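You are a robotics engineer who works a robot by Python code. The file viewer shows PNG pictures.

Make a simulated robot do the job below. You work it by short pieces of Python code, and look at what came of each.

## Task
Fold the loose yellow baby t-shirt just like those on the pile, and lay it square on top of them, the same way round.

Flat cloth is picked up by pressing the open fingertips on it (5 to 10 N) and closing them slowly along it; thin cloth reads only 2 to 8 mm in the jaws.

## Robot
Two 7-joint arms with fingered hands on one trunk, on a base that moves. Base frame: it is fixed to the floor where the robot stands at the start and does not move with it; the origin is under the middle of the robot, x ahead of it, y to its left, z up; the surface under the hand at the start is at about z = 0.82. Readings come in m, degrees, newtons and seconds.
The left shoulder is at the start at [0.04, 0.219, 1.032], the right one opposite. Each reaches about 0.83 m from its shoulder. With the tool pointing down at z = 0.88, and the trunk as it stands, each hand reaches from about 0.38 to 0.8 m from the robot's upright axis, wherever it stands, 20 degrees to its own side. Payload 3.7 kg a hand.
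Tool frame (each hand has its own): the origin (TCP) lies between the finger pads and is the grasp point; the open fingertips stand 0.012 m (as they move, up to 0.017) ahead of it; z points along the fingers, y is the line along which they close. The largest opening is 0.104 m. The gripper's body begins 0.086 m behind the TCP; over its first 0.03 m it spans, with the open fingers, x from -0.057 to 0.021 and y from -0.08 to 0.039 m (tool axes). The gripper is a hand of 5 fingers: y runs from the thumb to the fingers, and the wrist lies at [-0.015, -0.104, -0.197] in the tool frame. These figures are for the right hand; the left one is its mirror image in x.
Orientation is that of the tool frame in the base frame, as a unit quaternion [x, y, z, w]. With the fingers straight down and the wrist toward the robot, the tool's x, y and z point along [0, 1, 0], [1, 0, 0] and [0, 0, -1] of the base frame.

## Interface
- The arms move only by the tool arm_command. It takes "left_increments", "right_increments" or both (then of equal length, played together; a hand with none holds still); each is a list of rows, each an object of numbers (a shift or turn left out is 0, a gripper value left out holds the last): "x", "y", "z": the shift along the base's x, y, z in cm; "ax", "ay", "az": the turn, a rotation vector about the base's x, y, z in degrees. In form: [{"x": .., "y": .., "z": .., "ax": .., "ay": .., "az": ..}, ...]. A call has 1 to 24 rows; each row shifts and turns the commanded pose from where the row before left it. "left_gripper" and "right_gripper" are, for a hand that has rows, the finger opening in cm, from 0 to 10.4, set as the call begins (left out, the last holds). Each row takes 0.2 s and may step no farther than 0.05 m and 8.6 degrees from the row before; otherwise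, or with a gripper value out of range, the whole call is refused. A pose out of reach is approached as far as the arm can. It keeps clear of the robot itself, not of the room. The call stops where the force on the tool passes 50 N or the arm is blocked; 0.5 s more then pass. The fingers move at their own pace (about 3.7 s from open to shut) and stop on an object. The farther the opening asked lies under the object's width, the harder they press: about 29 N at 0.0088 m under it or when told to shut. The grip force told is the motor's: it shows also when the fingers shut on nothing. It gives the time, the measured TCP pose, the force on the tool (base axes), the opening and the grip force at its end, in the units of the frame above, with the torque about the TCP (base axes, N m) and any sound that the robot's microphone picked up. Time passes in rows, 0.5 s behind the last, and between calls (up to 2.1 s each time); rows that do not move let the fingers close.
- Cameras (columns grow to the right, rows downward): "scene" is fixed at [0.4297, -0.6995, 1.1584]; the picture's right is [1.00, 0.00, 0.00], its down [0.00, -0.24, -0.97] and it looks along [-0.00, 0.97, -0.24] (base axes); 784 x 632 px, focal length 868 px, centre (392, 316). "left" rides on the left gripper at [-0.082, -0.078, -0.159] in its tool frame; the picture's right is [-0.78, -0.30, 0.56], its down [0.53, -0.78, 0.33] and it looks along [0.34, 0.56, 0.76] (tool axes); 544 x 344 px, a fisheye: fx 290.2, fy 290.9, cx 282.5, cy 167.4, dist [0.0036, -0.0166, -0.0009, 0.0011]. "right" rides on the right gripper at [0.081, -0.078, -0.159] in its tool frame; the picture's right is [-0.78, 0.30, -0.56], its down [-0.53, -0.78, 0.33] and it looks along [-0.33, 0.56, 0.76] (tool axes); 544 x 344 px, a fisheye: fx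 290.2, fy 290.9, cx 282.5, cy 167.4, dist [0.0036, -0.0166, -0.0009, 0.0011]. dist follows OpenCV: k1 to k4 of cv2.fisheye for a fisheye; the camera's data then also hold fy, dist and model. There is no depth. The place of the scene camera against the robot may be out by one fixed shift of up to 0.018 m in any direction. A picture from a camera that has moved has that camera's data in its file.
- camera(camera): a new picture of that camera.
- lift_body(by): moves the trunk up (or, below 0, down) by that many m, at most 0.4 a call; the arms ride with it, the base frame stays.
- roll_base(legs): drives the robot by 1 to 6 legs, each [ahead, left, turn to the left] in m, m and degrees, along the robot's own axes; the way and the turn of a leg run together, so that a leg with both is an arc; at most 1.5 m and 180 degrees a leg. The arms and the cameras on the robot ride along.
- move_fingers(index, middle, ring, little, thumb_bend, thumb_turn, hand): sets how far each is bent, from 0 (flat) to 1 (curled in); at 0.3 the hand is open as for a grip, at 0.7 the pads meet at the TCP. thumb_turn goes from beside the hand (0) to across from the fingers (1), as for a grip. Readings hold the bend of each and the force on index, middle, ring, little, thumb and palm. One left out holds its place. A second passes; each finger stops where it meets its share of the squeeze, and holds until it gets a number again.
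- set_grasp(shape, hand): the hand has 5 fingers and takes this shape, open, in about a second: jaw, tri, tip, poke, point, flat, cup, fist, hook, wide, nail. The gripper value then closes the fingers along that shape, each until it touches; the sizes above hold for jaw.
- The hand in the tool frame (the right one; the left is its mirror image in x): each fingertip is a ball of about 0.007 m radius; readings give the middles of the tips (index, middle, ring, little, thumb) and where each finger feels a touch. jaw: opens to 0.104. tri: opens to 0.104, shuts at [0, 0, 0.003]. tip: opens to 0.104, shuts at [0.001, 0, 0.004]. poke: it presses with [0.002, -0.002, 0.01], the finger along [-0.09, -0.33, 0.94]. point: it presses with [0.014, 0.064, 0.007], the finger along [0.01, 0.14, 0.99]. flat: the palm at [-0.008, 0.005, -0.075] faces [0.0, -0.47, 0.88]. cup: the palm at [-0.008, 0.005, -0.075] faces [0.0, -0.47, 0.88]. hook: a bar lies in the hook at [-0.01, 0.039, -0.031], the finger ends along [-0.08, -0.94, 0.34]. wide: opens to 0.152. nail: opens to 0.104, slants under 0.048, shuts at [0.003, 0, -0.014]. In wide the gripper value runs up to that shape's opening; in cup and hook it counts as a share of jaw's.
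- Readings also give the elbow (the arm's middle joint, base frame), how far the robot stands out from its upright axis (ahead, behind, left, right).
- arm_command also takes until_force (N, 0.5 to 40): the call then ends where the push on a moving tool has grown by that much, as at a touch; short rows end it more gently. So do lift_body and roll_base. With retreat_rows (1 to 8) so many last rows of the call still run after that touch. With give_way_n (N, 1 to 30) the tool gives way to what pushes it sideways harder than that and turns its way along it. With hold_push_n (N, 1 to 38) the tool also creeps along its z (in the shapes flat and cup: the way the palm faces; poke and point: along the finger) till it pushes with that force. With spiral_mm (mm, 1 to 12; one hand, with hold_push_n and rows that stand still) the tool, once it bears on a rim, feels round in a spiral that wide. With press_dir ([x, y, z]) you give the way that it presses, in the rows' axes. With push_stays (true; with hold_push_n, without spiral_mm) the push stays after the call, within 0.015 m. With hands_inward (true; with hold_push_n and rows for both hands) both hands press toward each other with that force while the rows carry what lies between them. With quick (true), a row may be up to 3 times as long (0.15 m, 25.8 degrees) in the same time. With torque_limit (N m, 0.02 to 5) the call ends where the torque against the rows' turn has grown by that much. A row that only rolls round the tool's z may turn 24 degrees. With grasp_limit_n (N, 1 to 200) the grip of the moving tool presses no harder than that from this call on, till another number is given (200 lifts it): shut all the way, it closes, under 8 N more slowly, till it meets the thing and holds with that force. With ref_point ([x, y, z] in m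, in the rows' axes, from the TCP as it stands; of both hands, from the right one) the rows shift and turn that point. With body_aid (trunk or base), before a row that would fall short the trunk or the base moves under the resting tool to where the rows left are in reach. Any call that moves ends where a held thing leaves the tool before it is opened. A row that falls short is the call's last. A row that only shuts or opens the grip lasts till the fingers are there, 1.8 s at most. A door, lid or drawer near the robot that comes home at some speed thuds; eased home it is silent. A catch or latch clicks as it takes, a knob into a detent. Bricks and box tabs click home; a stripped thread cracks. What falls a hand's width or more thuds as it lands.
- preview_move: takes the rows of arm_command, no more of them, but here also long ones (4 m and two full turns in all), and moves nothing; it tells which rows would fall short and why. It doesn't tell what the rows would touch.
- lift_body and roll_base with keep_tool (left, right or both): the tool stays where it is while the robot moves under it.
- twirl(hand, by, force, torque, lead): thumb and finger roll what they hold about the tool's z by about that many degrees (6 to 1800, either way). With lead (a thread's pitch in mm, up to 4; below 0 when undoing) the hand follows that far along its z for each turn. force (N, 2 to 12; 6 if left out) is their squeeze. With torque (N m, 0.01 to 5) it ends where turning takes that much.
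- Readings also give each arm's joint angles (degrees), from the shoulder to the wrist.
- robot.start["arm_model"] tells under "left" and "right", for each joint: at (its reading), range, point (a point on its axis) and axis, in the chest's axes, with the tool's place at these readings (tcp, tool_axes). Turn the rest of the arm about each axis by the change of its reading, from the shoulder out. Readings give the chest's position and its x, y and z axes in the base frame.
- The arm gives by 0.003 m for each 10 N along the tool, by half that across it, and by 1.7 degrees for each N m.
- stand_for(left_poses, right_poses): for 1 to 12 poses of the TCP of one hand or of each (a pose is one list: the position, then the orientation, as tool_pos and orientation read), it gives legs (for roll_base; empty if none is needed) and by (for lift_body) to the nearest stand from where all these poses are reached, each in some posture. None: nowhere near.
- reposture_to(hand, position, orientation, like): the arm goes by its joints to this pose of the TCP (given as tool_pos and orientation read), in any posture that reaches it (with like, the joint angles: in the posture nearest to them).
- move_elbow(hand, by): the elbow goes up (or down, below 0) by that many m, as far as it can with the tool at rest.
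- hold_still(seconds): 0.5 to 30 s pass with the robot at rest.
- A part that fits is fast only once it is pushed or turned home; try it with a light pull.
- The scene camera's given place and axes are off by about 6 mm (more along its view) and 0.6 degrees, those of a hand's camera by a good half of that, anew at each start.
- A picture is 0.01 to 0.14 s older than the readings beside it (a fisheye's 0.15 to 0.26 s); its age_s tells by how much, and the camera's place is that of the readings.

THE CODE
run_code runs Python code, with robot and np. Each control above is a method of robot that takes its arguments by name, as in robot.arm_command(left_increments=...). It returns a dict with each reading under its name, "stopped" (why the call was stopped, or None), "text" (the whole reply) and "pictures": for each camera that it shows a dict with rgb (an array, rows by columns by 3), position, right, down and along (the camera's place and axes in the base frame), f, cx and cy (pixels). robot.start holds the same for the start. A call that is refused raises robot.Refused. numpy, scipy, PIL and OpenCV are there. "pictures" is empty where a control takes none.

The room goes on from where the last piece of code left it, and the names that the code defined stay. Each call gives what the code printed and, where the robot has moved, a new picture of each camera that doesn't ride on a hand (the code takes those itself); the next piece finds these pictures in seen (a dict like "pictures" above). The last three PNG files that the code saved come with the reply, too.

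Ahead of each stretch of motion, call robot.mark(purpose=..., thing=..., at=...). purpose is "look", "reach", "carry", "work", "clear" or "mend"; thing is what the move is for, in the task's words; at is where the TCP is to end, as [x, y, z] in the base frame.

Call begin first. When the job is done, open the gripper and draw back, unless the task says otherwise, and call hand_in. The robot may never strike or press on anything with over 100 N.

Request:
begin()

```text
The code runs in /workdir/runs/start0.
time_s: 0.0
left_tool_pos: [0.5869, 0.1776, 1.0869]
left_orientation: [0.707, 0.708, 0.001, -0.004]
left_wrist_force: [0.0, 0.0, 0.0]
left_wrist_torque: [0.0, 0.0, 0.0]
left_width: 0.1036
left_grasp_force: 0.0
left_shape: jaw
left_bend: [0.3, 0.3, 0.3, 0.3, 0.3, 0.97]
left_finger forces: [0.0, 0.0, 0.0, 0.1, 0.0, 0.2]
left_fingertips: [[-0.0061, 0.0576, 0.0027], [0.0106, 0.0588, 0.0045], [0.0281, 0.0595, -0.0003], [0.0429, 0.0567, -0.0187], [0.0002, -0.0595, 0.0016]]
left_joint angles: [106.5, 30.1, -66.6, 74.6, 69.3, -97.5, 39.3]
left_elbow: [0.31, 0.3629, 1.1201]
right_tool_pos: [0.42, -0.2305, 1.0598]
right_orientation: [0.705, 0.71, 0.001, 0.001]
right_wrist_force: [0.0, 0.0, 0.0]
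right_wrist_torque: [0.0, 0.0, 0.0]
right_width: 0.1036
right_grasp_force: 0.0
right_shape: jaw
right_bend: [0.3, 0.3, 0.3, 0.3, 0.3, 0.97]
right_finger forces: [0.1, 0.0, 0.1, 0.0, 0.0, 0.0]
right_fingertips: [[0.0055, 0.058, 0.0031], [-0.0112, 0.0591, 0.0045], [-0.0281, 0.0583, 0.0001], [-0.0429, 0.0569, -0.0188], [0.0002, -0.059, 0.0024]]
right_joint angles: [117.8, 58.4, -75.6, 116.5, 88.5, -97.7, 57.1]
right_elbow: [0.2, -0.479, 1.122]
trunk travel left (down, up): [-0.269, 0.202]
robot x, y, heading: [0.0023, -0.0029, -0.2]
stands out: [0.66, 0.41, 0.44, 0.55]
chest position: [0.0018, -0.0006, 1.0313]
chest axes: [[1.0, 0.0, -0.0017], [0.0, 1.0, 0.0005], [0.0017, -0.0005, 1.0]]
at 0 s; pictures: scene
```

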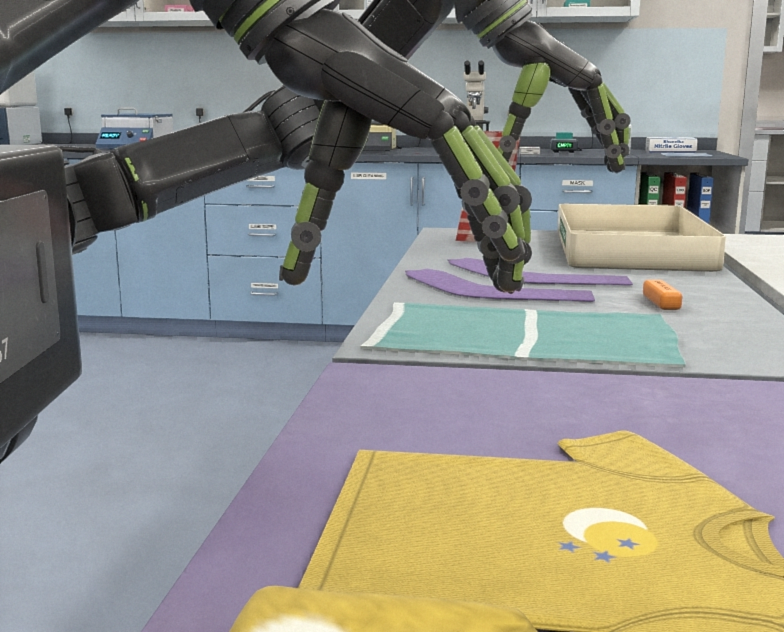

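```python
from PIL import Image
import json
def save(p,name,scale=1):
    im=Image.fromarray(p['rgb'])
    if scale!=1: im=im.resize((int(im.width*scale),int(im.height*scale)),Image.LANCZOS)
    im.save(name)
pics={}
for c in ['left','right','scene']:
    r=robot.camera(camera=c)
    p=r['pictures'][c]; pics[c]=p
    print(c,{k:v for k,v in p.items() if k!='rgb'})
    save(p,c+'0.png',2)
print(robot.start.keys())
print(json.dumps(robot.start['arm_model']))
```

```text
left {'position': array([0.5079, 0.0953, 1.2445]), 'right': array([-0.2968, -0.7726, -0.5613]), 'down': array([-0.7795,  0.5356, -0.325 ]), 'along': array([ 0.5517,  0.3411, -0.7611]), 'f': 290.2, 'cx': 282.5, 'cy': 167.4, 'fy': 290.9, 'dist': array([ 0.0036, -0.0166, -0.0009,  0.0011]), 'model': 'fisheye', 'age_s': 0.159}
right {'position': array([ 0.3409, -0.1499,  1.2178]), 'right': array([ 0.2995, -0.7741,  0.5577]), 'down': array([-0.7726, -0.5398, -0.3343]), 'along': array([ 0.5599, -0.3307, -0.7597]), 'f': 290.2, 'cx': 282.5, 'cy': 167.4, 'fy': 290.9, 'dist': array([ 0.0036, -0.0166, -0.0009,  0.0011]), 'model': 'fisheye', 'age_s': 0.155}
scene {'position': array([ 0.4297, -0.6995,  1.1584]), 'right': array([1.    , 0.0038, 0.    ]), 'down': array([ 9.000e-04, -2.410e-01, -9.705e-01]), 'along': array([-0.0036,  0.9705, -0.241 ]), 'f': 868.2, 'cx': 392.0, 'cy': 316.0, 'age_s': 0.039}
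dict_keys(['stopped', 'text', 'time_s', 'left_tool_pos', 'left_orientation', 'left_wrist_force', 'left_wrist_torque', 'left_width', 'left_grasp_force', 'left_shape', 'left_bend', 'left_finger forces', 'left_fingertips', 'left_joint angles', 'left_elbow', 'right_tool_pos', 'right_orientation', 'right_wrist_force', 'right_wrist_torque', 'right_width', 'right_grasp_force', 'right_shape', 'right_bend', 'right_finger forces', 'right_fingertips', 'right_joint angles', 'right_elbow', 'trunk travel left (down, up)', 'robot x, y, heading', 'stands out', 'chest position', 'chest axes', 'pictures', 'arm_model'])
{"left": {"at": [106.52, 30.14, -66.57, 74.56, 69.28, -97.48, 39.34], "range": [[-66.0, 170.0], [-23.0, 147.0], [-147.0, 147.0], [2.0, 144.0], [-164.0, 164.0], [-115.0, 115.0], [-172.0, 172.0]], "point": [[0.0383, 0.1512, 0.0006], [0.0383, 0.2197, 0.0005], [0.1171, 0.2675, 0.024], [0.3077, 0.3631, 0.0892], [0.3722, 0.3179, 0.1437], [0.479, 0.1923, 0.2553], [0.512, 0.1927, 0.2113]], "axis": [[0.0, -1.0, 0.0005], [-0.286, 0.0005, 0.9582], [-0.8287, -0.5022, -0.2471], [0.4537, -0.3443, -0.822], [-0.5366, 0.6309, -0.5604], [-0.5049, -0.7721, -0.3858], [-0.6006, -0.0067, 0.7995]], "slides": [false, false, false, false, false, false, false], "tcp": [0.5832, 0.1789, 0.0578], "tool_axes": [[-0.0025, 1.0, 0.0066], [1.0, 0.0025, -0.0015], [-0.0016, 0.0066, -1.0]]}, "right": {"at": [117.77, 58.35, -75.58, 116.51, 88.51, -97.73, 57.1], "range": [[-66.0, 170.0], [-23.0, 147.0], [-147.0, 147.0], [2.0, 144.0], [-164.0, 164.0], [-115.0, 115.0], [-172.0, 172.0]], "point": [[0.0383, -0.1501, 0.0007], [0.0383, -0.2186, 0.0008], [0.0824, -0.2996, 0.0242], [0.1976, -0.4784, 0.0908], [0.2434, -0.4109, 0.1411], [0.3113, -0.2446, 0.2271], [0.3446, -0.2445, 0.1834]], "axis": [[0.0, -1.0, 0.0005], [0.4675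, -0.0005, -0.884], [0.4638, -0.8512, 0.2457], [-0.6402, -0.1303, 0.7571], [0.341, 0.8349, 0.432], [0.6715, -0.538, 0.5096], [0.606, 0.003, -0.7954]], "slides": [false, false, false, false, false, false, false], "tcp": [0.4166, -0.2292, 0.0304], "tool_axes": [[-0.0067, 1.0, -0.0013], [1.0, 0.0067, 0.0053], [0.0053, -0.0013, -1.0]]}}
at 0 s; pictures: left0.png, right0.png, scene0.png
```

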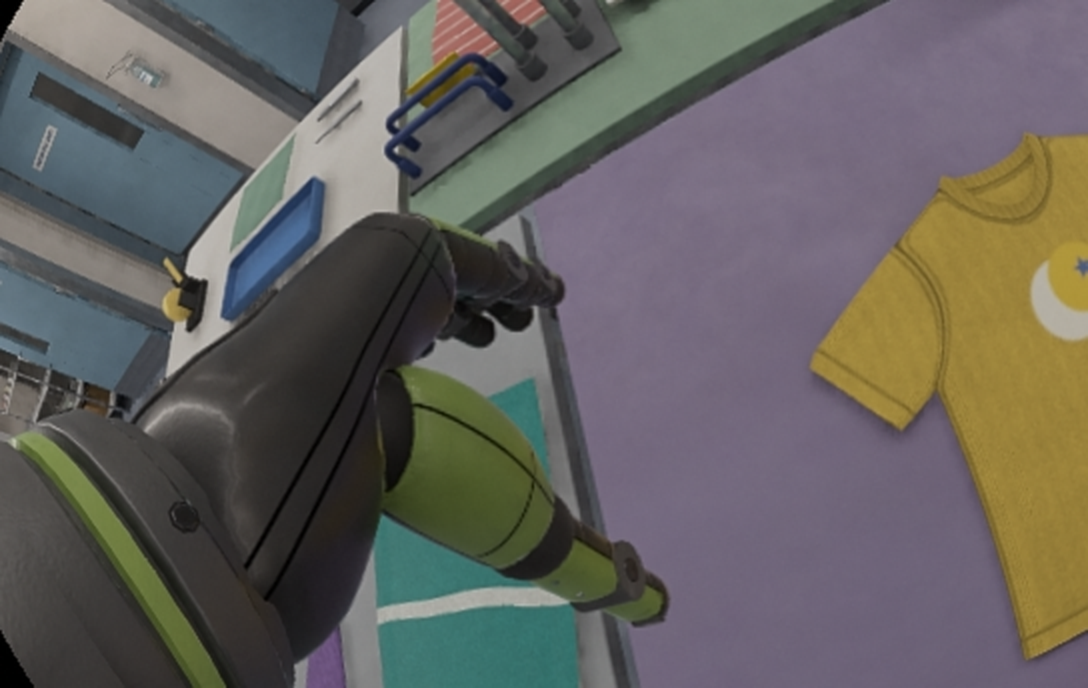

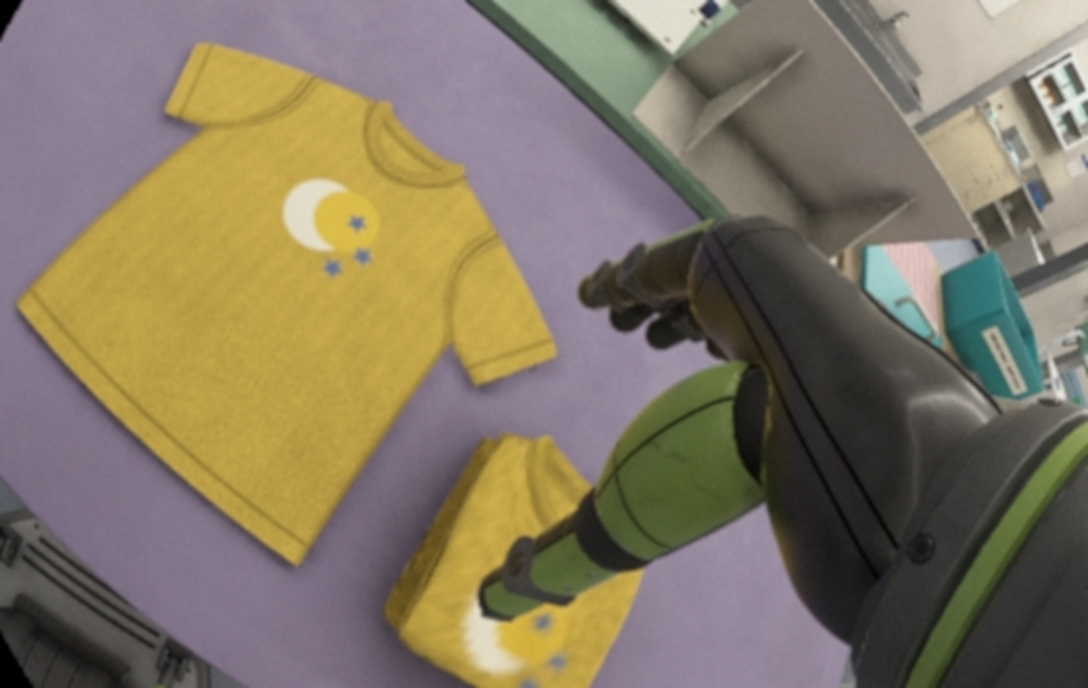

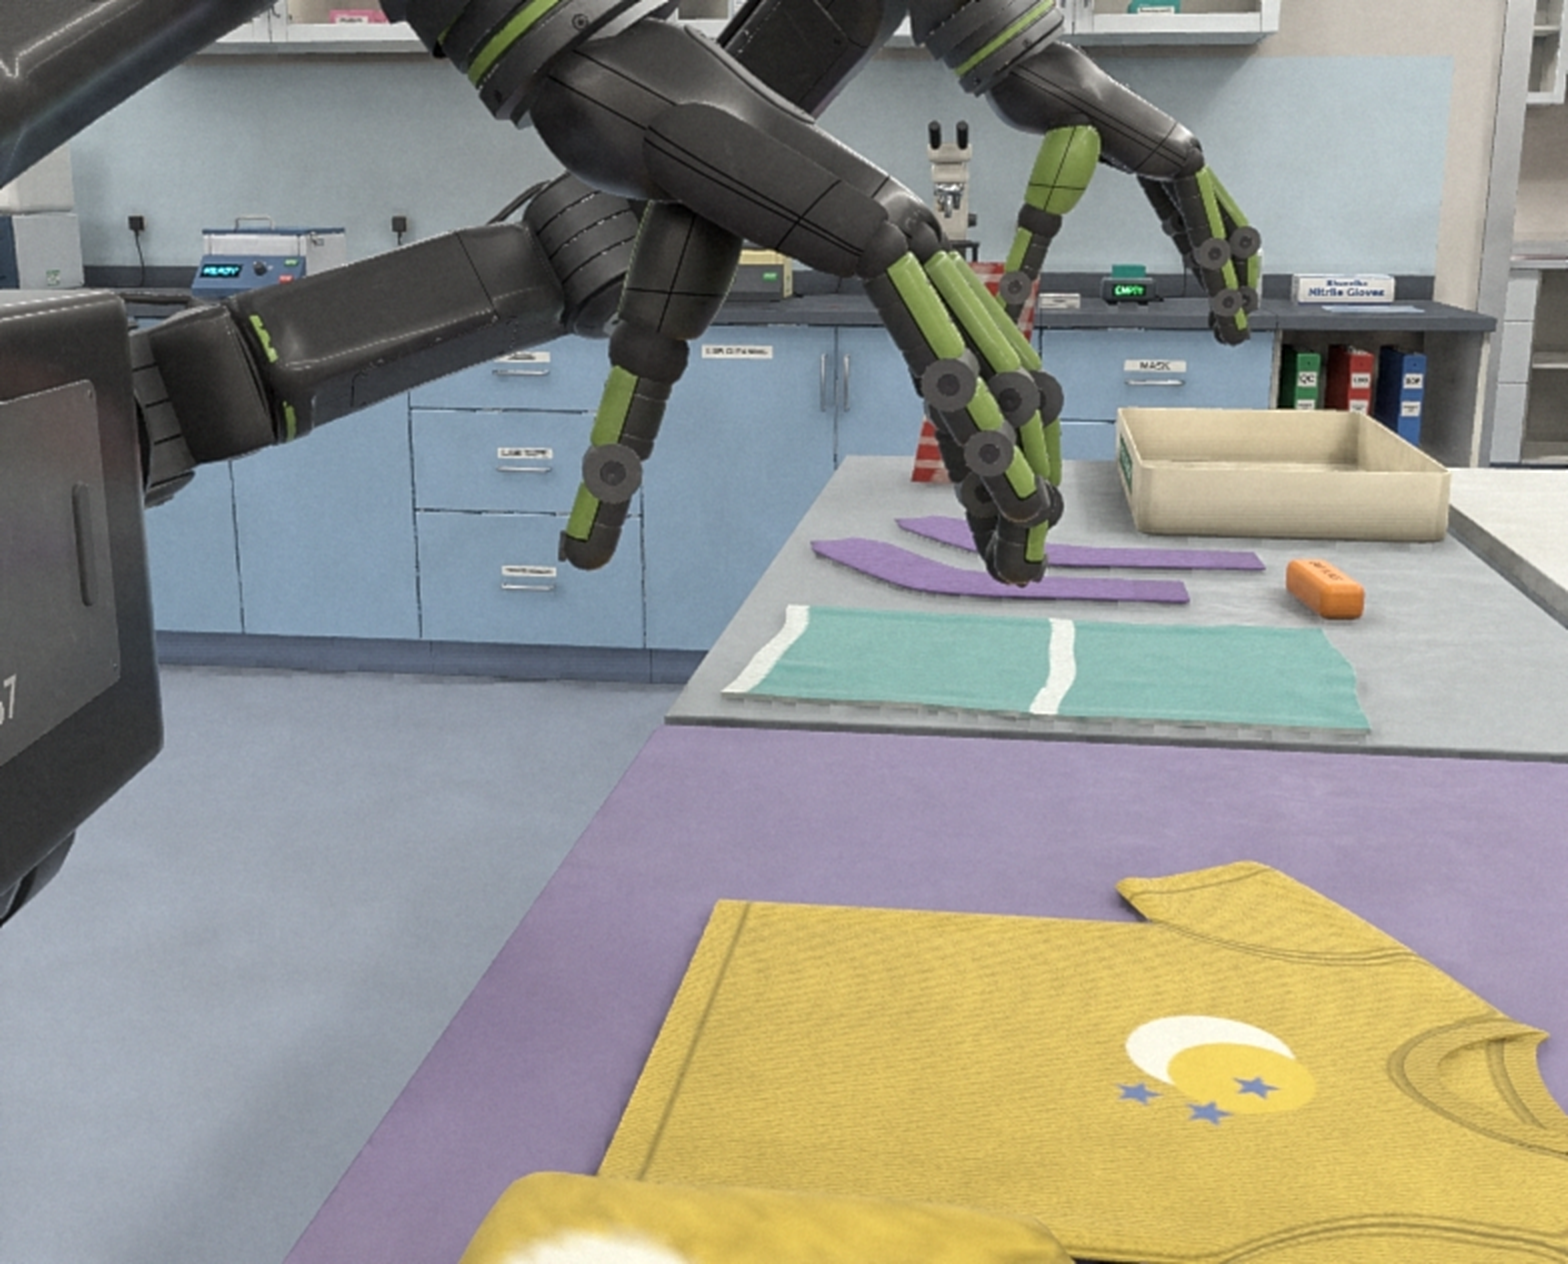

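```python
import cv2
def project(p,P):
    P=np.asarray(P,float); d=P-np.asarray(p['position'])
    X=d@np.asarray(p['right']);Y=d@np.asarray(p['down']);Z=d@np.asarray(p['along'])
    if p.get('model')=='fisheye':
        r=np.hypot(X,Y)+1e-12; th=np.arctan2(r,Z); k=p['dist']
        td=th*(1+k[0]*th**2+k[1]*th**4+k[2]*th**6+k[3]*th**8)
        return np.stack([p['cx']+p['f']*td*X/r,p['cy']+p['fy']*td*Y/r],-1)
    Z=np.where(Z<1e-3,1e-3,Z)
    return np.stack([p['cx']+p['f']*X/Z,p['cy']+p['f']*Y/Z],-1)
def ray(p,u,v):
    if p.get('model')=='fisheye':
        a=(u-p['cx'])/p['f'];b=(v-p['cy'])/p['fy'];td=np.hypot(a,b)+1e-12;th=td;k=p['dist']
        for i in range(20): th=td/(1+k[0]*th**2+k[1]*th**4+k[2]*th**6+k[3]*th**8)
        d=np.array([np.sin(th)*a/td,np.sin(th)*b/td,np.cos(th)])
    else:
        d=np.array([(u-p['cx'])/p['f'],(v-p['cy'])/p['f'],1.]);d/=np.linalg.norm(d)
    return d[0]*np.asarray(p['right'])+d[1]*np.asarray(p['down'])+d[2]*np.asarray(p['along'])
def onz(p,u,v,z):
    d=ray(p,u,v);o=np.asarray(p['position']);return o+d*(z-o[2])/d[2]
def tri(obs):
    A=np.zeros((3,3));b=np.zeros(3)
    for p,u,v in obs:
        d=ray(p,u,v);M=np.eye(3)-np.outer(d,d);A+=M;b+=M@np.asarray(p['position'])
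    X=np.linalg.solve(A,b)
    return X,[np.round(project(p,X)-[u,v],1) for p,u,v in obs]
def ortho(p,z,name=None,xr=(0.25,0.85),yr=(-0.5,0.35),res=0.00075,grid=0.05):
    xs=np.arange(xr[1],xr[0],-res);ys=np.arange(yr[1],yr[0],-res)
    X,Y=np.meshgrid(xs,ys,indexing='ij');P=np.stack([X,Y,np.full_like(X,z)],-1)
    uv=project(p,P).astype(np.float32)
    im=cv2.remap(p['rgb'],uv[...,0],uv[...,1],cv2.INTER_CUBIC)
    raw=im.copy()
    if grid:
        ov=im.copy()
        for x in np.arange(np.ceil(xr[0]/grid)*grid,xr[1],grid):
            r=int(round((xr[1]-x)/res));cv2.line(ov,(0,r),(im.shape[1],r),(255,255,255),1)
        for y in np.arange(np.ceil(yr[0]/grid)*grid,yr[1],grid):
            c=int(round((yr[1]-y)/res));cv2.line(ov,(c,0),(c,im.shape[0]),(255,255,255),1)
        im=cv2.addWeighted(ov,0.35,im,0.65,0)
        for x in np.arange(np.ceil(xr[0]/grid)*grid,xr[1],grid):
            r=int(round((xr[1]-x)/res));cv2.putText(im,'%.2f'%x,(2,r-2),0,0.45,(0,255,255),1)
        for y in np.arange(np.ceil(yr[0]/grid)*grid,yr[1],grid):
            c=int(round((yr[1]-y)/res));cv2.putText(im,'%.2f'%y,(c+2,12),0,0.45,(0,255,255),1)
    if name: Image.fromarray(im).save(name)
    return raw
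for c in ['left','right','scene']: ortho(pics[c],0.82,'o_'+c+'.png')
L,R_,S=pics['left'],pics['right'],pics['scene']
for n,o in {'hemL':[(L,1028/2,659/2),(R_,18/2,304/2),(S,717/2,900/2)],
 'slLlow':[(L,902/2,430/2),(R_,165/2,113/2),(S,1117/2,884/2)],
 'slLup':[(L,811/2,366/2),(R_,198/2,43/2),(S,1255/2,861/2)],
 'colL':[(L,941/2,178/2),(R_,385/2,101/2),(S,1547/2,1034/2)],
 'star':[(L,1083/2,266/2),(R_,357/2,222/2),(S,1254/2,1086/2)]}.items():
    print(n,tri(o), [np.round(onz(p,u,v,0.82),3) for p,u,v in o])
```

```text
hemL (array([0.39343686, 0.05660217, 0.83814147]), [array([ 2.2, -1.2]), array([-1.5, -4.1]), array([-2.2,  3.6])]) [array([0.389, 0.058, 0.82 ]), array([0.393, 0.06 , 0.82 ]), array([0.393, 0.109, 0.82 ])]
slLlow (array([0.57973089, 0.06906064, 0.84061159]), [array([ 0.8, -1.6]), array([ 0.4, -3.7]), array([-4.9,  4.3])]) [array([0.582, 0.07 , 0.82 ]), array([0.587, 0.076, 0.82 ]), array([0.597, 0.13 , 0.82 ])]
slLup (array([0.65506062, 0.10315448, 0.83973509]), [array([ 0.3, -0.9]), array([ 0.7, -2.4]), array([-3.6,  3.3])]) [array([0.661, 0.105, 0.82 ]), array([0.666, 0.113, 0.82 ]), array([0.675, 0.162, 0.82 ])]
colL (array([ 0.72526522, -0.06892754,  0.83524335]), [array([-1. , -1.4]), array([ 1.1, -1. ]), array([-5.9,  3.1])]) [array([ 0.73 , -0.075,  0.82 ]), array([ 0.737, -0.065,  0.82 ]), array([ 0.747, -0.034,  0.82 ])]
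star (array([ 0.5978326 , -0.11638246,  0.83798427]), [array([ 0.2, -2.2]), array([-0.4, -1.9]), array([-4.8,  3.5])]) [array([ 0.599, -0.123,  0.82 ]), array([ 0.607, -0.117,  0.82 ]), array([ 0.613, -0.078,  0.82 ])]
at 0 s; pictures: o_left.png, o_right.png, o_scene.png
```

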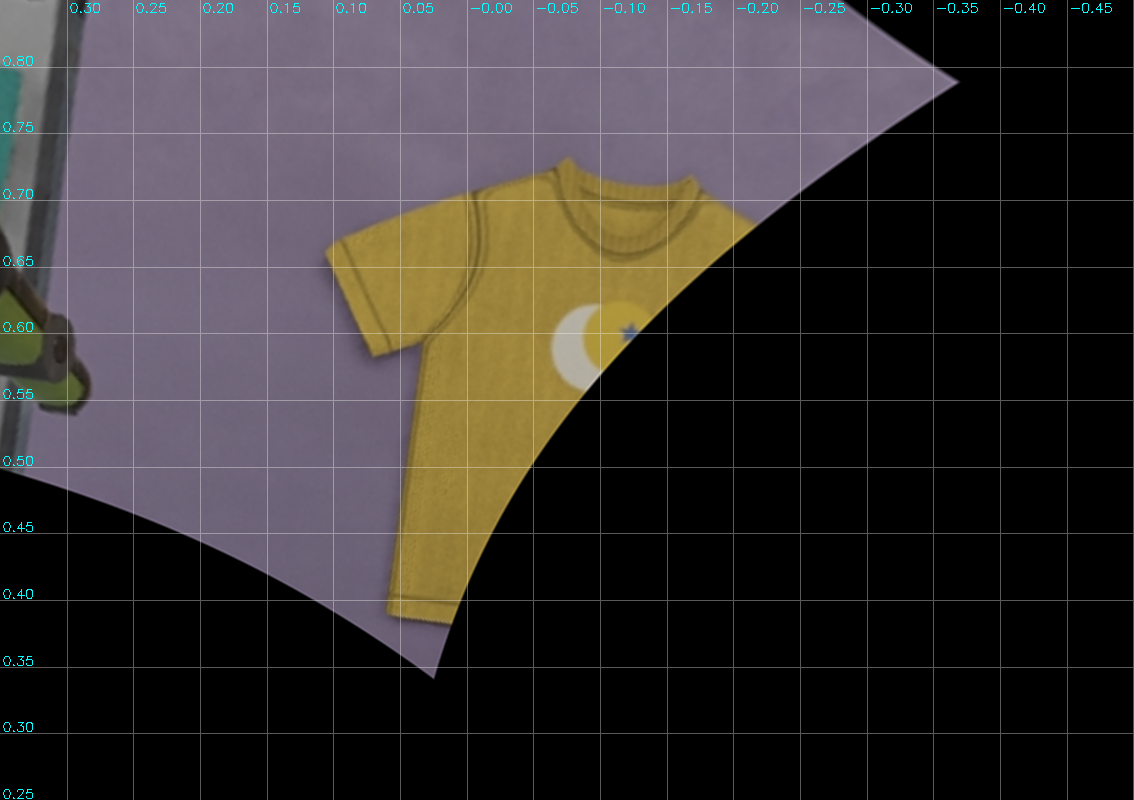

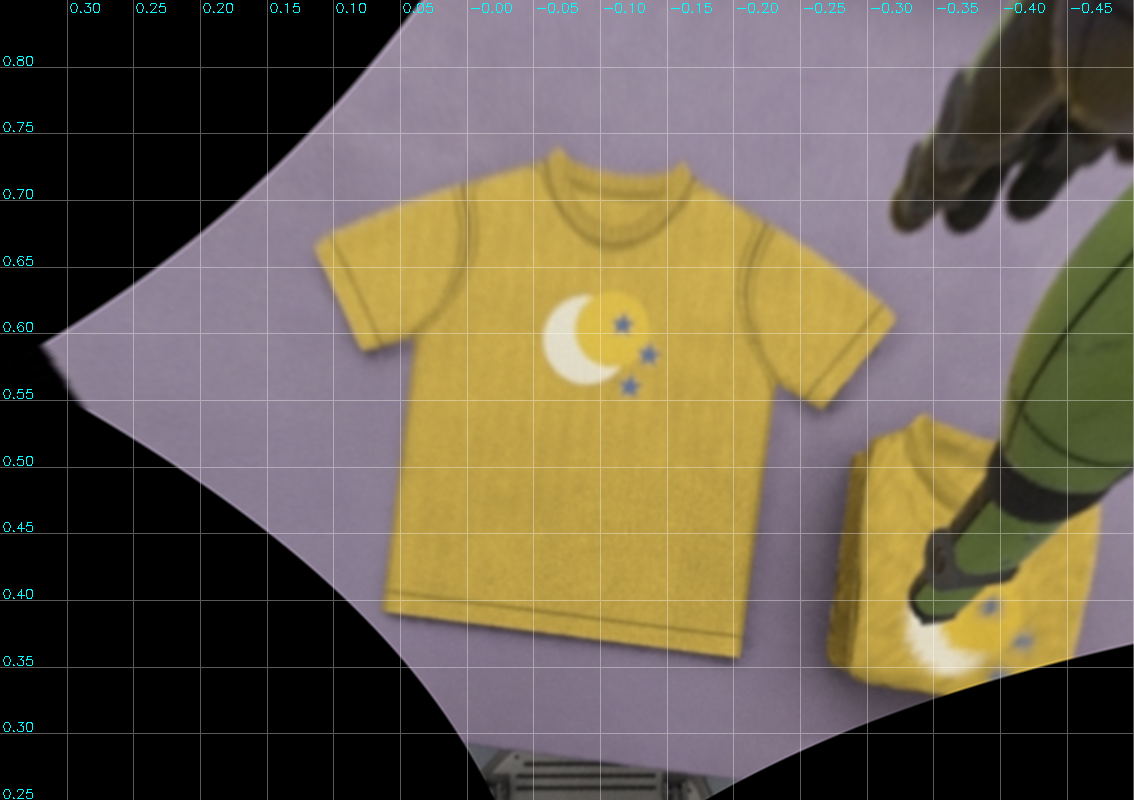

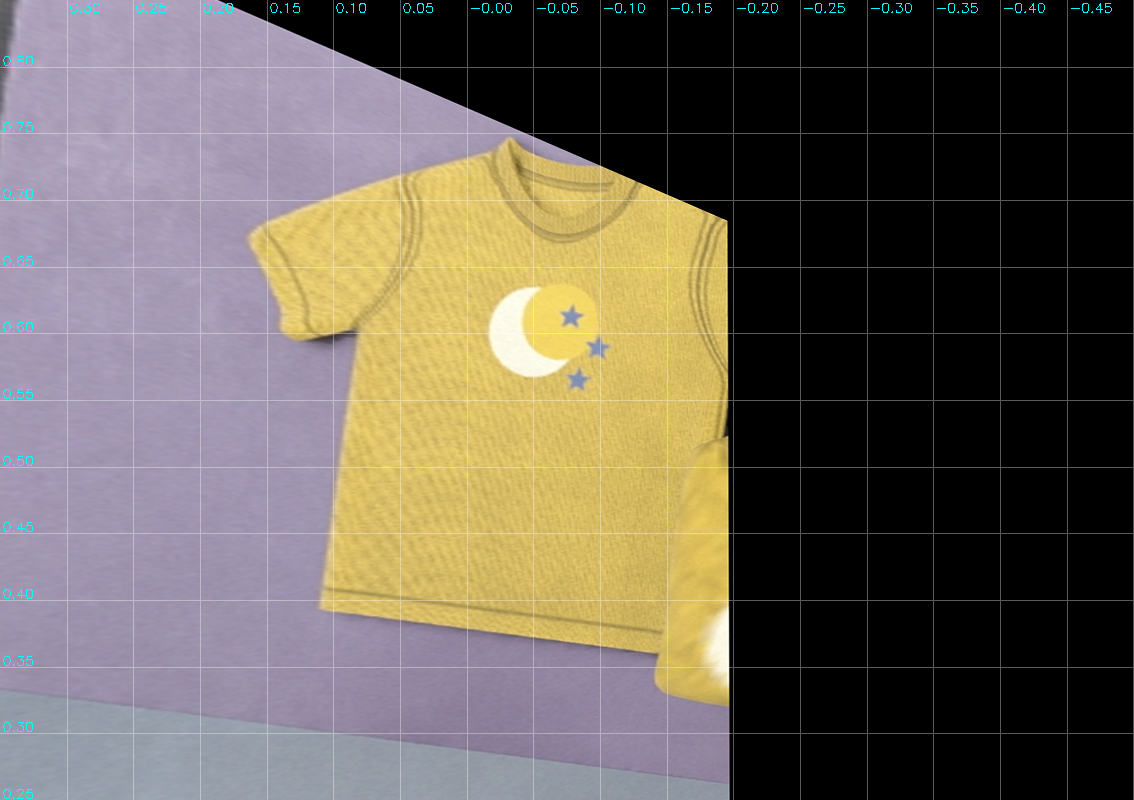

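```python
def grab(c,n=1):
    ims=[]
    for i in range(n):
        p=robot.camera(camera=c)['pictures'][c]; ims.append(p['rgb'].astype(np.float32))
    p=dict(p); p['rgb']=np.clip(np.mean(ims,0),0,255).astype(np.uint8); return p
def crop(p,box,name,s=6,sharp=0,gain=1):
    a=p['rgb'].astype(np.float32)
    if sharp: a=a+sharp*(a-cv2.GaussianBlur(a,(0,0),1.3))
    a=np.clip(a*gain,0,255).astype(np.uint8)
    im=Image.fromarray(a).crop(box); im=im.resize((im.width*s,im.height*s),Image.BICUBIC); im.save(name)
R0=grab('right',8);S0=grab('scene',8);L0=grab('left',8)
crop(R0,(170,195,345,344),'a.png',7,1.5)
crop(S0,(200,540,784,632),'b.png',3,0.5)
crop(S0,(520,410,784,632),'c.png',5,0.5)
```

```text
at 0 s; pictures: a.png, b.png, c.png
```

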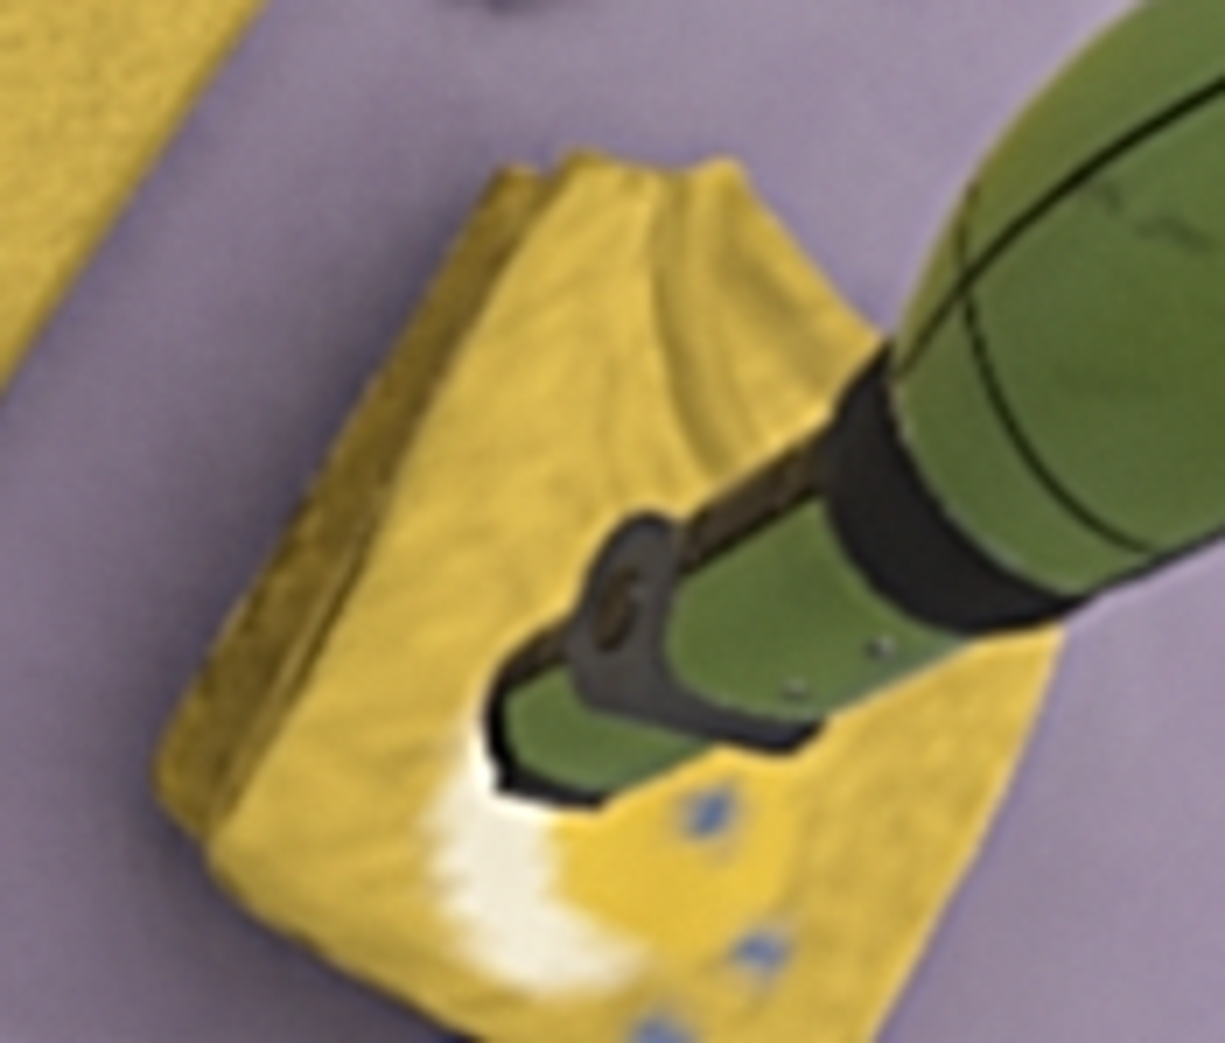

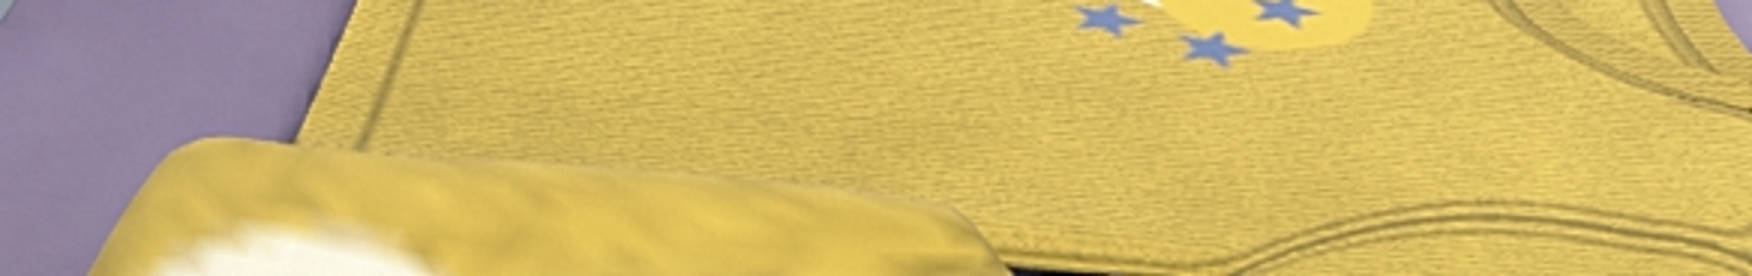

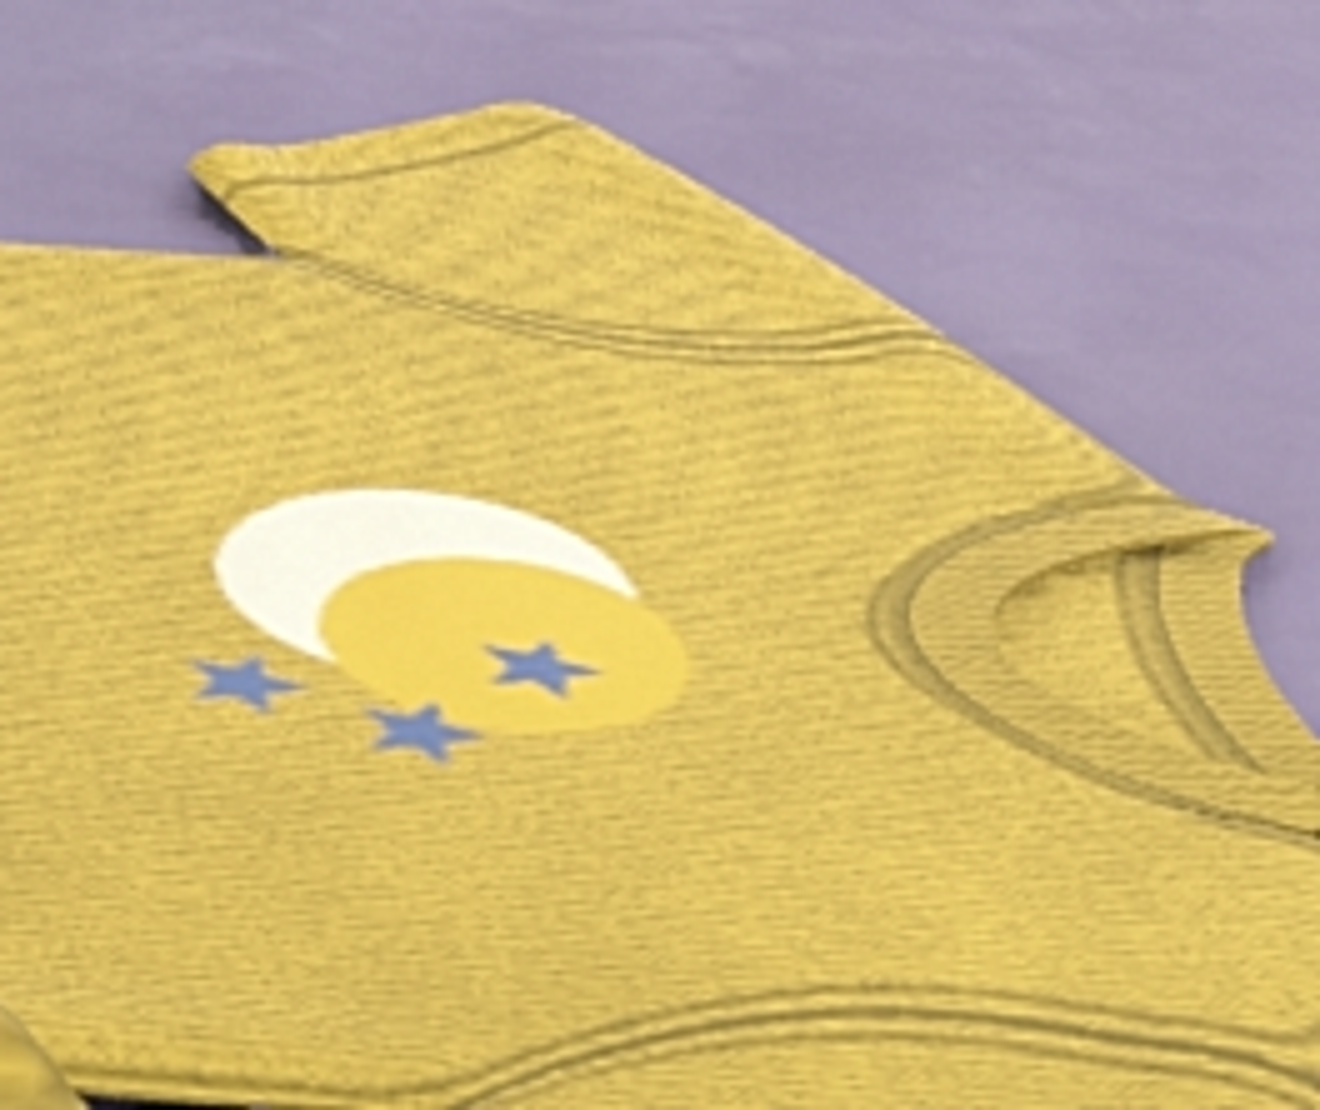

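```python
R0s=dict(R0); a=R0['rgb'].astype(np.float32); R0s['rgb']=np.clip(a+1.5*(a-cv2.GaussianBlur(a,(0,0),1.3)),0,255).astype(np.uint8)
def stars(p,box):
    a=p['rgb'].astype(np.float32); x0,y0,x1,y1=box
    sub=a[y0:y1,x0:x1]; w=np.clip((sub[...,2]-sub[...,0])+75,0,None)
    n,lab,st,c=cv2.connectedComponentsWithStats((w>10).astype(np.uint8))
    out=[]
    for i in range(1,n):
        m=(lab==i)*w; ys,xs=np.mgrid[y0:y1,x0:x1]
        out.append((round((m*xs).sum()/m.sum(),2),round((m*ys).sum()/m.sum(),2),st[i,4]))
    return out
print(stars(R0,(155,100,195,145))); print(stars(R0,(258,303,290,344))); print(stars(S0,(550,530,650,570)))
# pile near-left top corner
print(tri([(R0,170+210/7,195+860/7),(S0,200+200/3,540+140/3)]))
print(tri([(R0,170+575/7,195+155/7),(S0,200+960/3,540+210/3)]))
ortho(R0s,0.875,'a.png',xr=(0.28,0.58),yr=(-0.48,-0.18),res=0.0003,grid=0.02)
ortho(S0,0.875,'b.png',xr=(0.28,0.58),yr=(-0.48,-0.18),res=0.0003,grid=0.02)
ortho(R0s,0.828,'c.png',xr=(0.3,0.78),yr=(-0.38,0.16),res=0.0005,grid=0.02)
```

```text
[(np.float64(156.85), np.float64(115.16), np.int32(81)), (np.float64(178.06), np.float64(111.2), np.int32(35)), (np.float64(180.83), np.float64(127.8), np.int32(48)), (np.float64(165.71), np.float64(133.52), np.int32(57))]
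[(np.float64(260.88), np.float64(304.12), np.int32(29)), (np.float64(271.06), np.float64(310.83), np.int32(43)), (np.float64(278.39), np.float64(330.68), np.int32(46)), (np.float64(263.73), np.float64(341.9), np.int32(34))]
[(np.float64(576.89), np.float64(533.39), np.int32(123)), (np.float64(627.07), np.float64(543.15), np.int32(116)), (np.float64(568.11), np.float64(546.08), np.int32(138)), (np.float64(603.41), np.float64(556.02), np.int32(150))]
(array([ 0.35048999, -0.26267227,  0.89278194]), [array([ 1.4, -5.8]), array([-12.6,   0.4])])
(array([ 0.49404026, -0.27910543,  0.88735664]), [array([ 1.3, -2.9]), array([-7. ,  2.9])])
at 0 s; pictures: a.png, b.png, c.png
```

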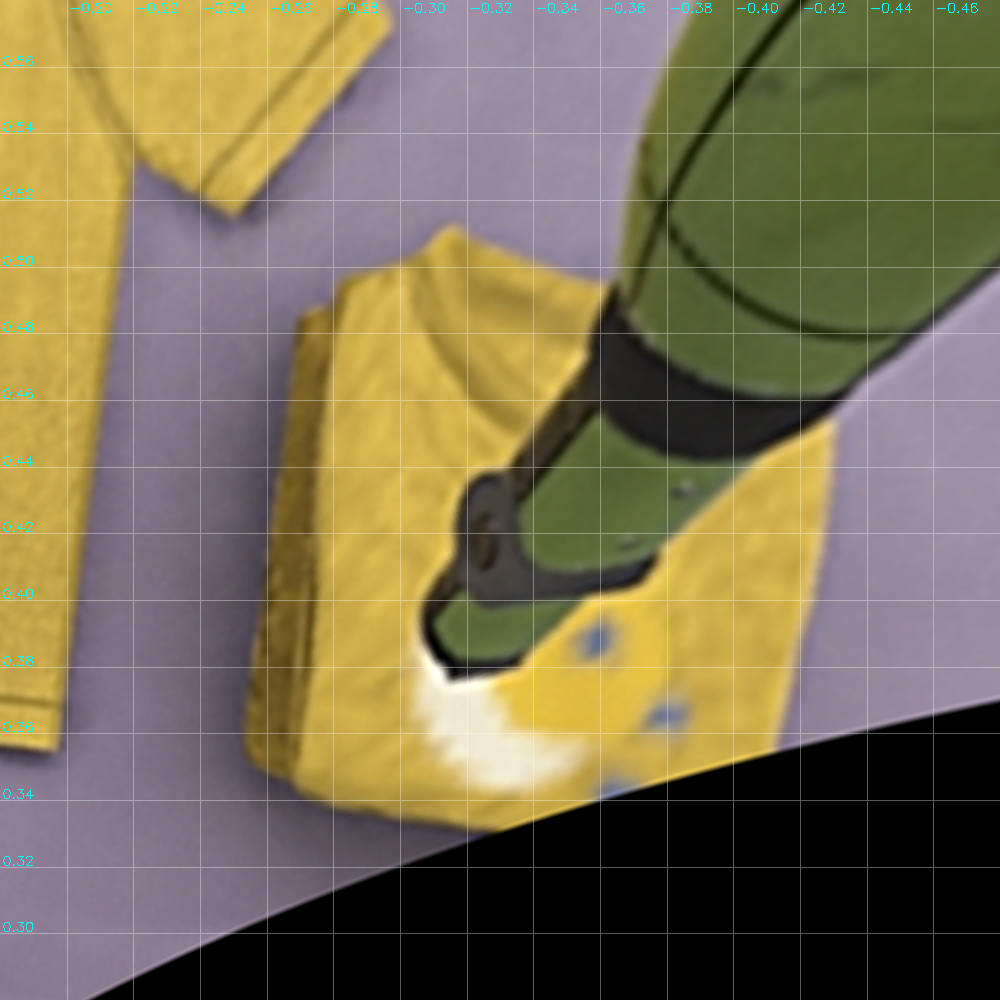

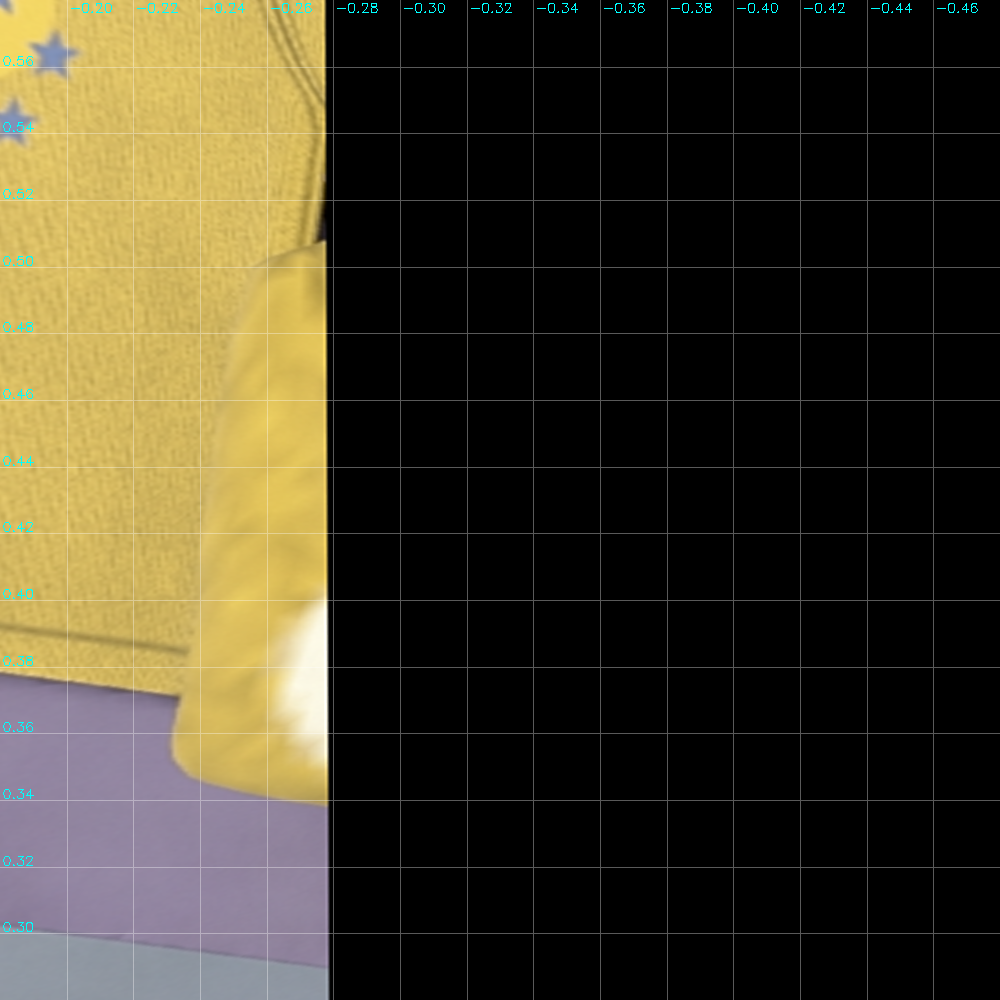

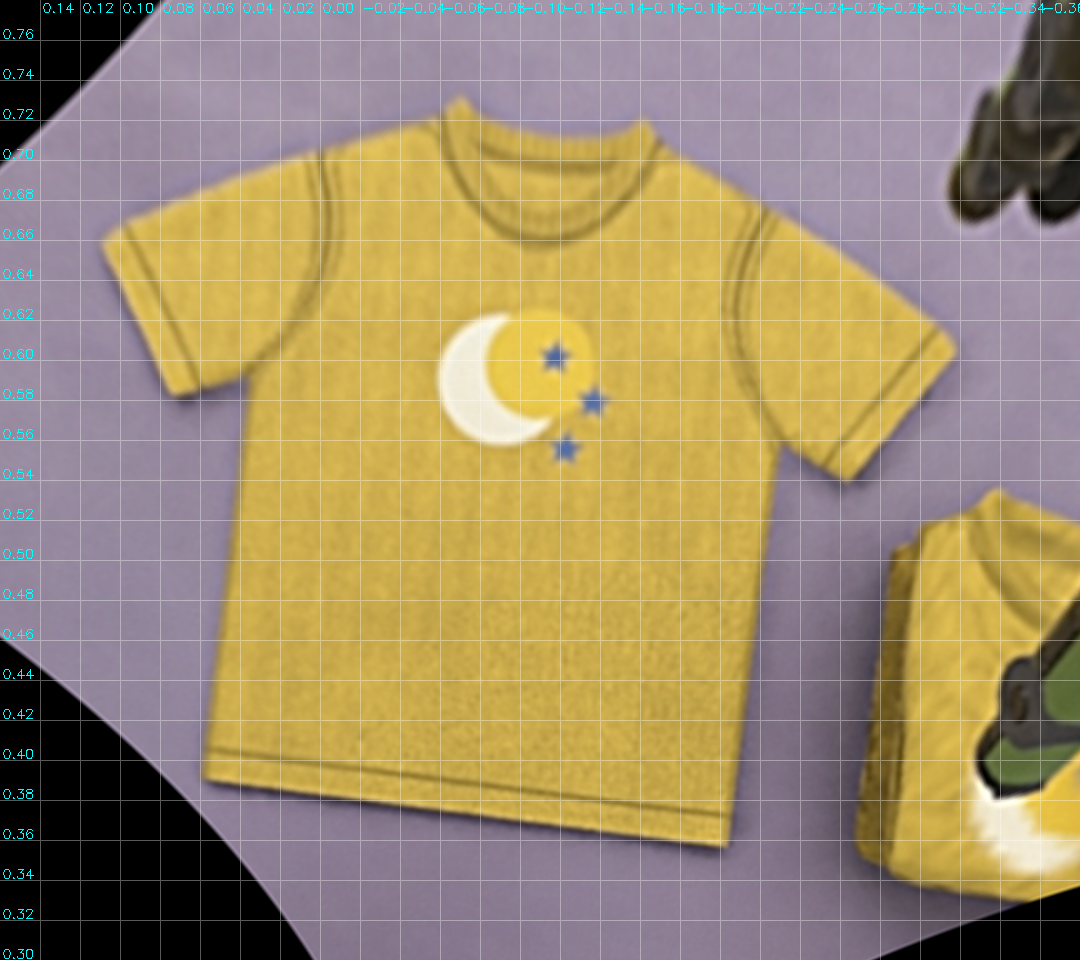

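```python
import shutil, os
print(os.cpu_count(), shutil.which('gcc'))
from scipy.spatial.transform import Rotation as Rot, Slerp
RD=Rot.from_matrix(np.array([[0,1,0],[1,0,0],[0,0,-1.]]).T)
last=robot.start
def pose(h,r=None):
    r=r or last
    return np.array(r[h+'_tool_pos'],float),Rot.from_quat(r[h+'_orientation'])
def rv(ax,deg): 
    ax=np.asarray(ax,float);return Rot.from_rotvec(ax/np.linalg.norm(ax)*np.radians(deg))
def rows_from(start,poses):
    out=[];p0,r0=start
    for p,r in poses:
        d=(np.asarray(p)-p0)*100;w=np.degrees((r*r0.inv()).as_rotvec())
        out.append(dict(x=float(d[0]),y=float(d[1]),z=float(d[2]),ax=float(w[0]),ay=float(w[1]),az=float(w[2])))
        p0,r0=np.asarray(p),r
    return out
def interp(a,b,n,ease=False):
    s=Slerp([0,1],Rot.concatenate([a[1],b[1]]));out=[]
    for i in range(1,n+1):
        t=i/n
        if ease: t=0.5*t+0.5*(3*t*t-2*t**3)
        out.append((a[0]+(np.asarray(b[0])-a[0])*t,s(t)))
    return out
# shirt frame
TH=np.radians(-7.2);U=np.array([np.cos(TH),np.sin(TH),0]);V=np.array([-np.sin(TH),np.cos(TH),0]);Z=np.array([0,0,1.])
O=np.array([0.372,-0.073,0])
def sp(u,v,z): return O+u*U+v*V+z*Z
def ori(h,lean=0,tilt=0,yaw=90):
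    # lean: wrist toward the robot; tilt>0: wrist toward +V
    r=rv(Z,(yaw if h=='right' else -yaw)+np.degrees(TH))*RD
    return rv(U,-tilt)*rv(V,-lean)*r
def prev(seqL=None,seqR=None):
    kw={}
    if seqL: kw['left_increments']=rows_from(pose('left'),seqL)
    if seqR: kw['right_increments']=rows_from(pose('right'),seqR)
    r=robot.preview_move(**kw); print(r['text']); return r
for lean in (10,20):
  for s in (-1,1):
    print('--- lean',lean,'side',s)
    def seq(h,u,ln):
        v=s*0.076
        return [(sp(u,v,0.92),ori(h,ln)),(sp(u,v,0.835),ori(h,ln)),(sp(u,v-s*0.15,0.99),ori(h,ln)),(sp(u,v,0.845),ori(h,ln,s*35))]
    prev(seq('left',0.03,0),seq('right',0.305,lean))
```

```text
2 None
--- lean 10 side -1
right hand would fall short: row 3, 4 (row 3: the arm is stretched; short by 0.076 m and 0.0 degrees; another posture of the arm reaches the last pose; with body_aid the robot looks for a place from which the rows are in reach)
left fingertips at the last pose, as now bent (base frame): [[0.379, -0.196, 0.81], [0.396, -0.199, 0.809], [0.413, -0.204, 0.812], [0.427, -0.214, 0.829], [0.397, -0.102, 0.878]]
right fingertips at the last pose, as now bent (base frame): [[0.665, -0.136, 0.876], [0.682, -0.138, 0.878], [0.697, -0.144, 0.884], [0.707, -0.159, 0.9], [0.659, -0.233, 0.811]]
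--- lean 10 side 1
right hand would fall short: row 1, 2, 3, 4 (row 1: the arm is stretched; short by 0.01 m and 2.0 degrees; no clear posture reaches the last pose from here; it does with the base 0.2 m ahead and 0.0 to the left; it does with the tool turned by [-3.0, -24.0, 17.0] degrees about the base axes; with body_aid the robot looks for a place from which the rows are in reach)
left fingertips at the last pose, as now bent (base frame): [[0.398, -0.049, 0.877], [0.415, -0.052, 0.877], [0.432, -0.053, 0.881], [0.448, -0.042, 0.894], [0.416, 0.046, 0.811]]
right fingertips at the last pose, as now bent (base frame): [[0.684, 0.01, 0.809], [0.701, 0.01, 0.811], [0.717, 0.012, 0.816], [0.73, 0.021, 0.835], [0.677, -0.084, 0.878]]
--- lean 20 side -1
every row is in reach
left fingertips at the last pose, as now bent (base frame): [[0.379, -0.196, 0.81], [0.396, -0.199, 0.809], [0.413, -0.204, 0.812], [0.427, -0.214, 0.829], [0.397, -0.102, 0.878]]
right fingertips at the last pose, as now bent (base frame): [[0.666, -0.135, 0.875], [0.682, -0.139, 0.88], [0.696, -0.147, 0.888], [0.701, -0.162, 0.905], [0.659, -0.233, 0.811]]
--- lean 20 side 1
right hand would fall short: row 4 (row 4: the arm is stretched; short by 0.035 m and 6.0 degrees; no clear posture reaches the last pose from here; it does with the base 0.1 m ahead and 0.0 to the left; it does with the tool turned by [18.0, -16.0, 18.0] degrees about the base axes; with body_aid the robot looks for a place from which the rows are in reach)
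left fingertips at the last pose, as now bent (base frame): [[0.398, -0.049, 0.877], [0.415, -0.052, 0.877], [0.432, -0.053, 0.881], [0.448, -0.042, 0.894], [0.416, 0.046, 0.811]]
right fingertips at the last pose, as now bent (base frame): [[0.684, 0.01, 0.809], [0.701, 0.011, 0.812], [0.716, 0.015, 0.82], [0.725, 0.026, 0.84], [0.678, -0.084, 0.878]]
at 0 s; pictures: scene
```

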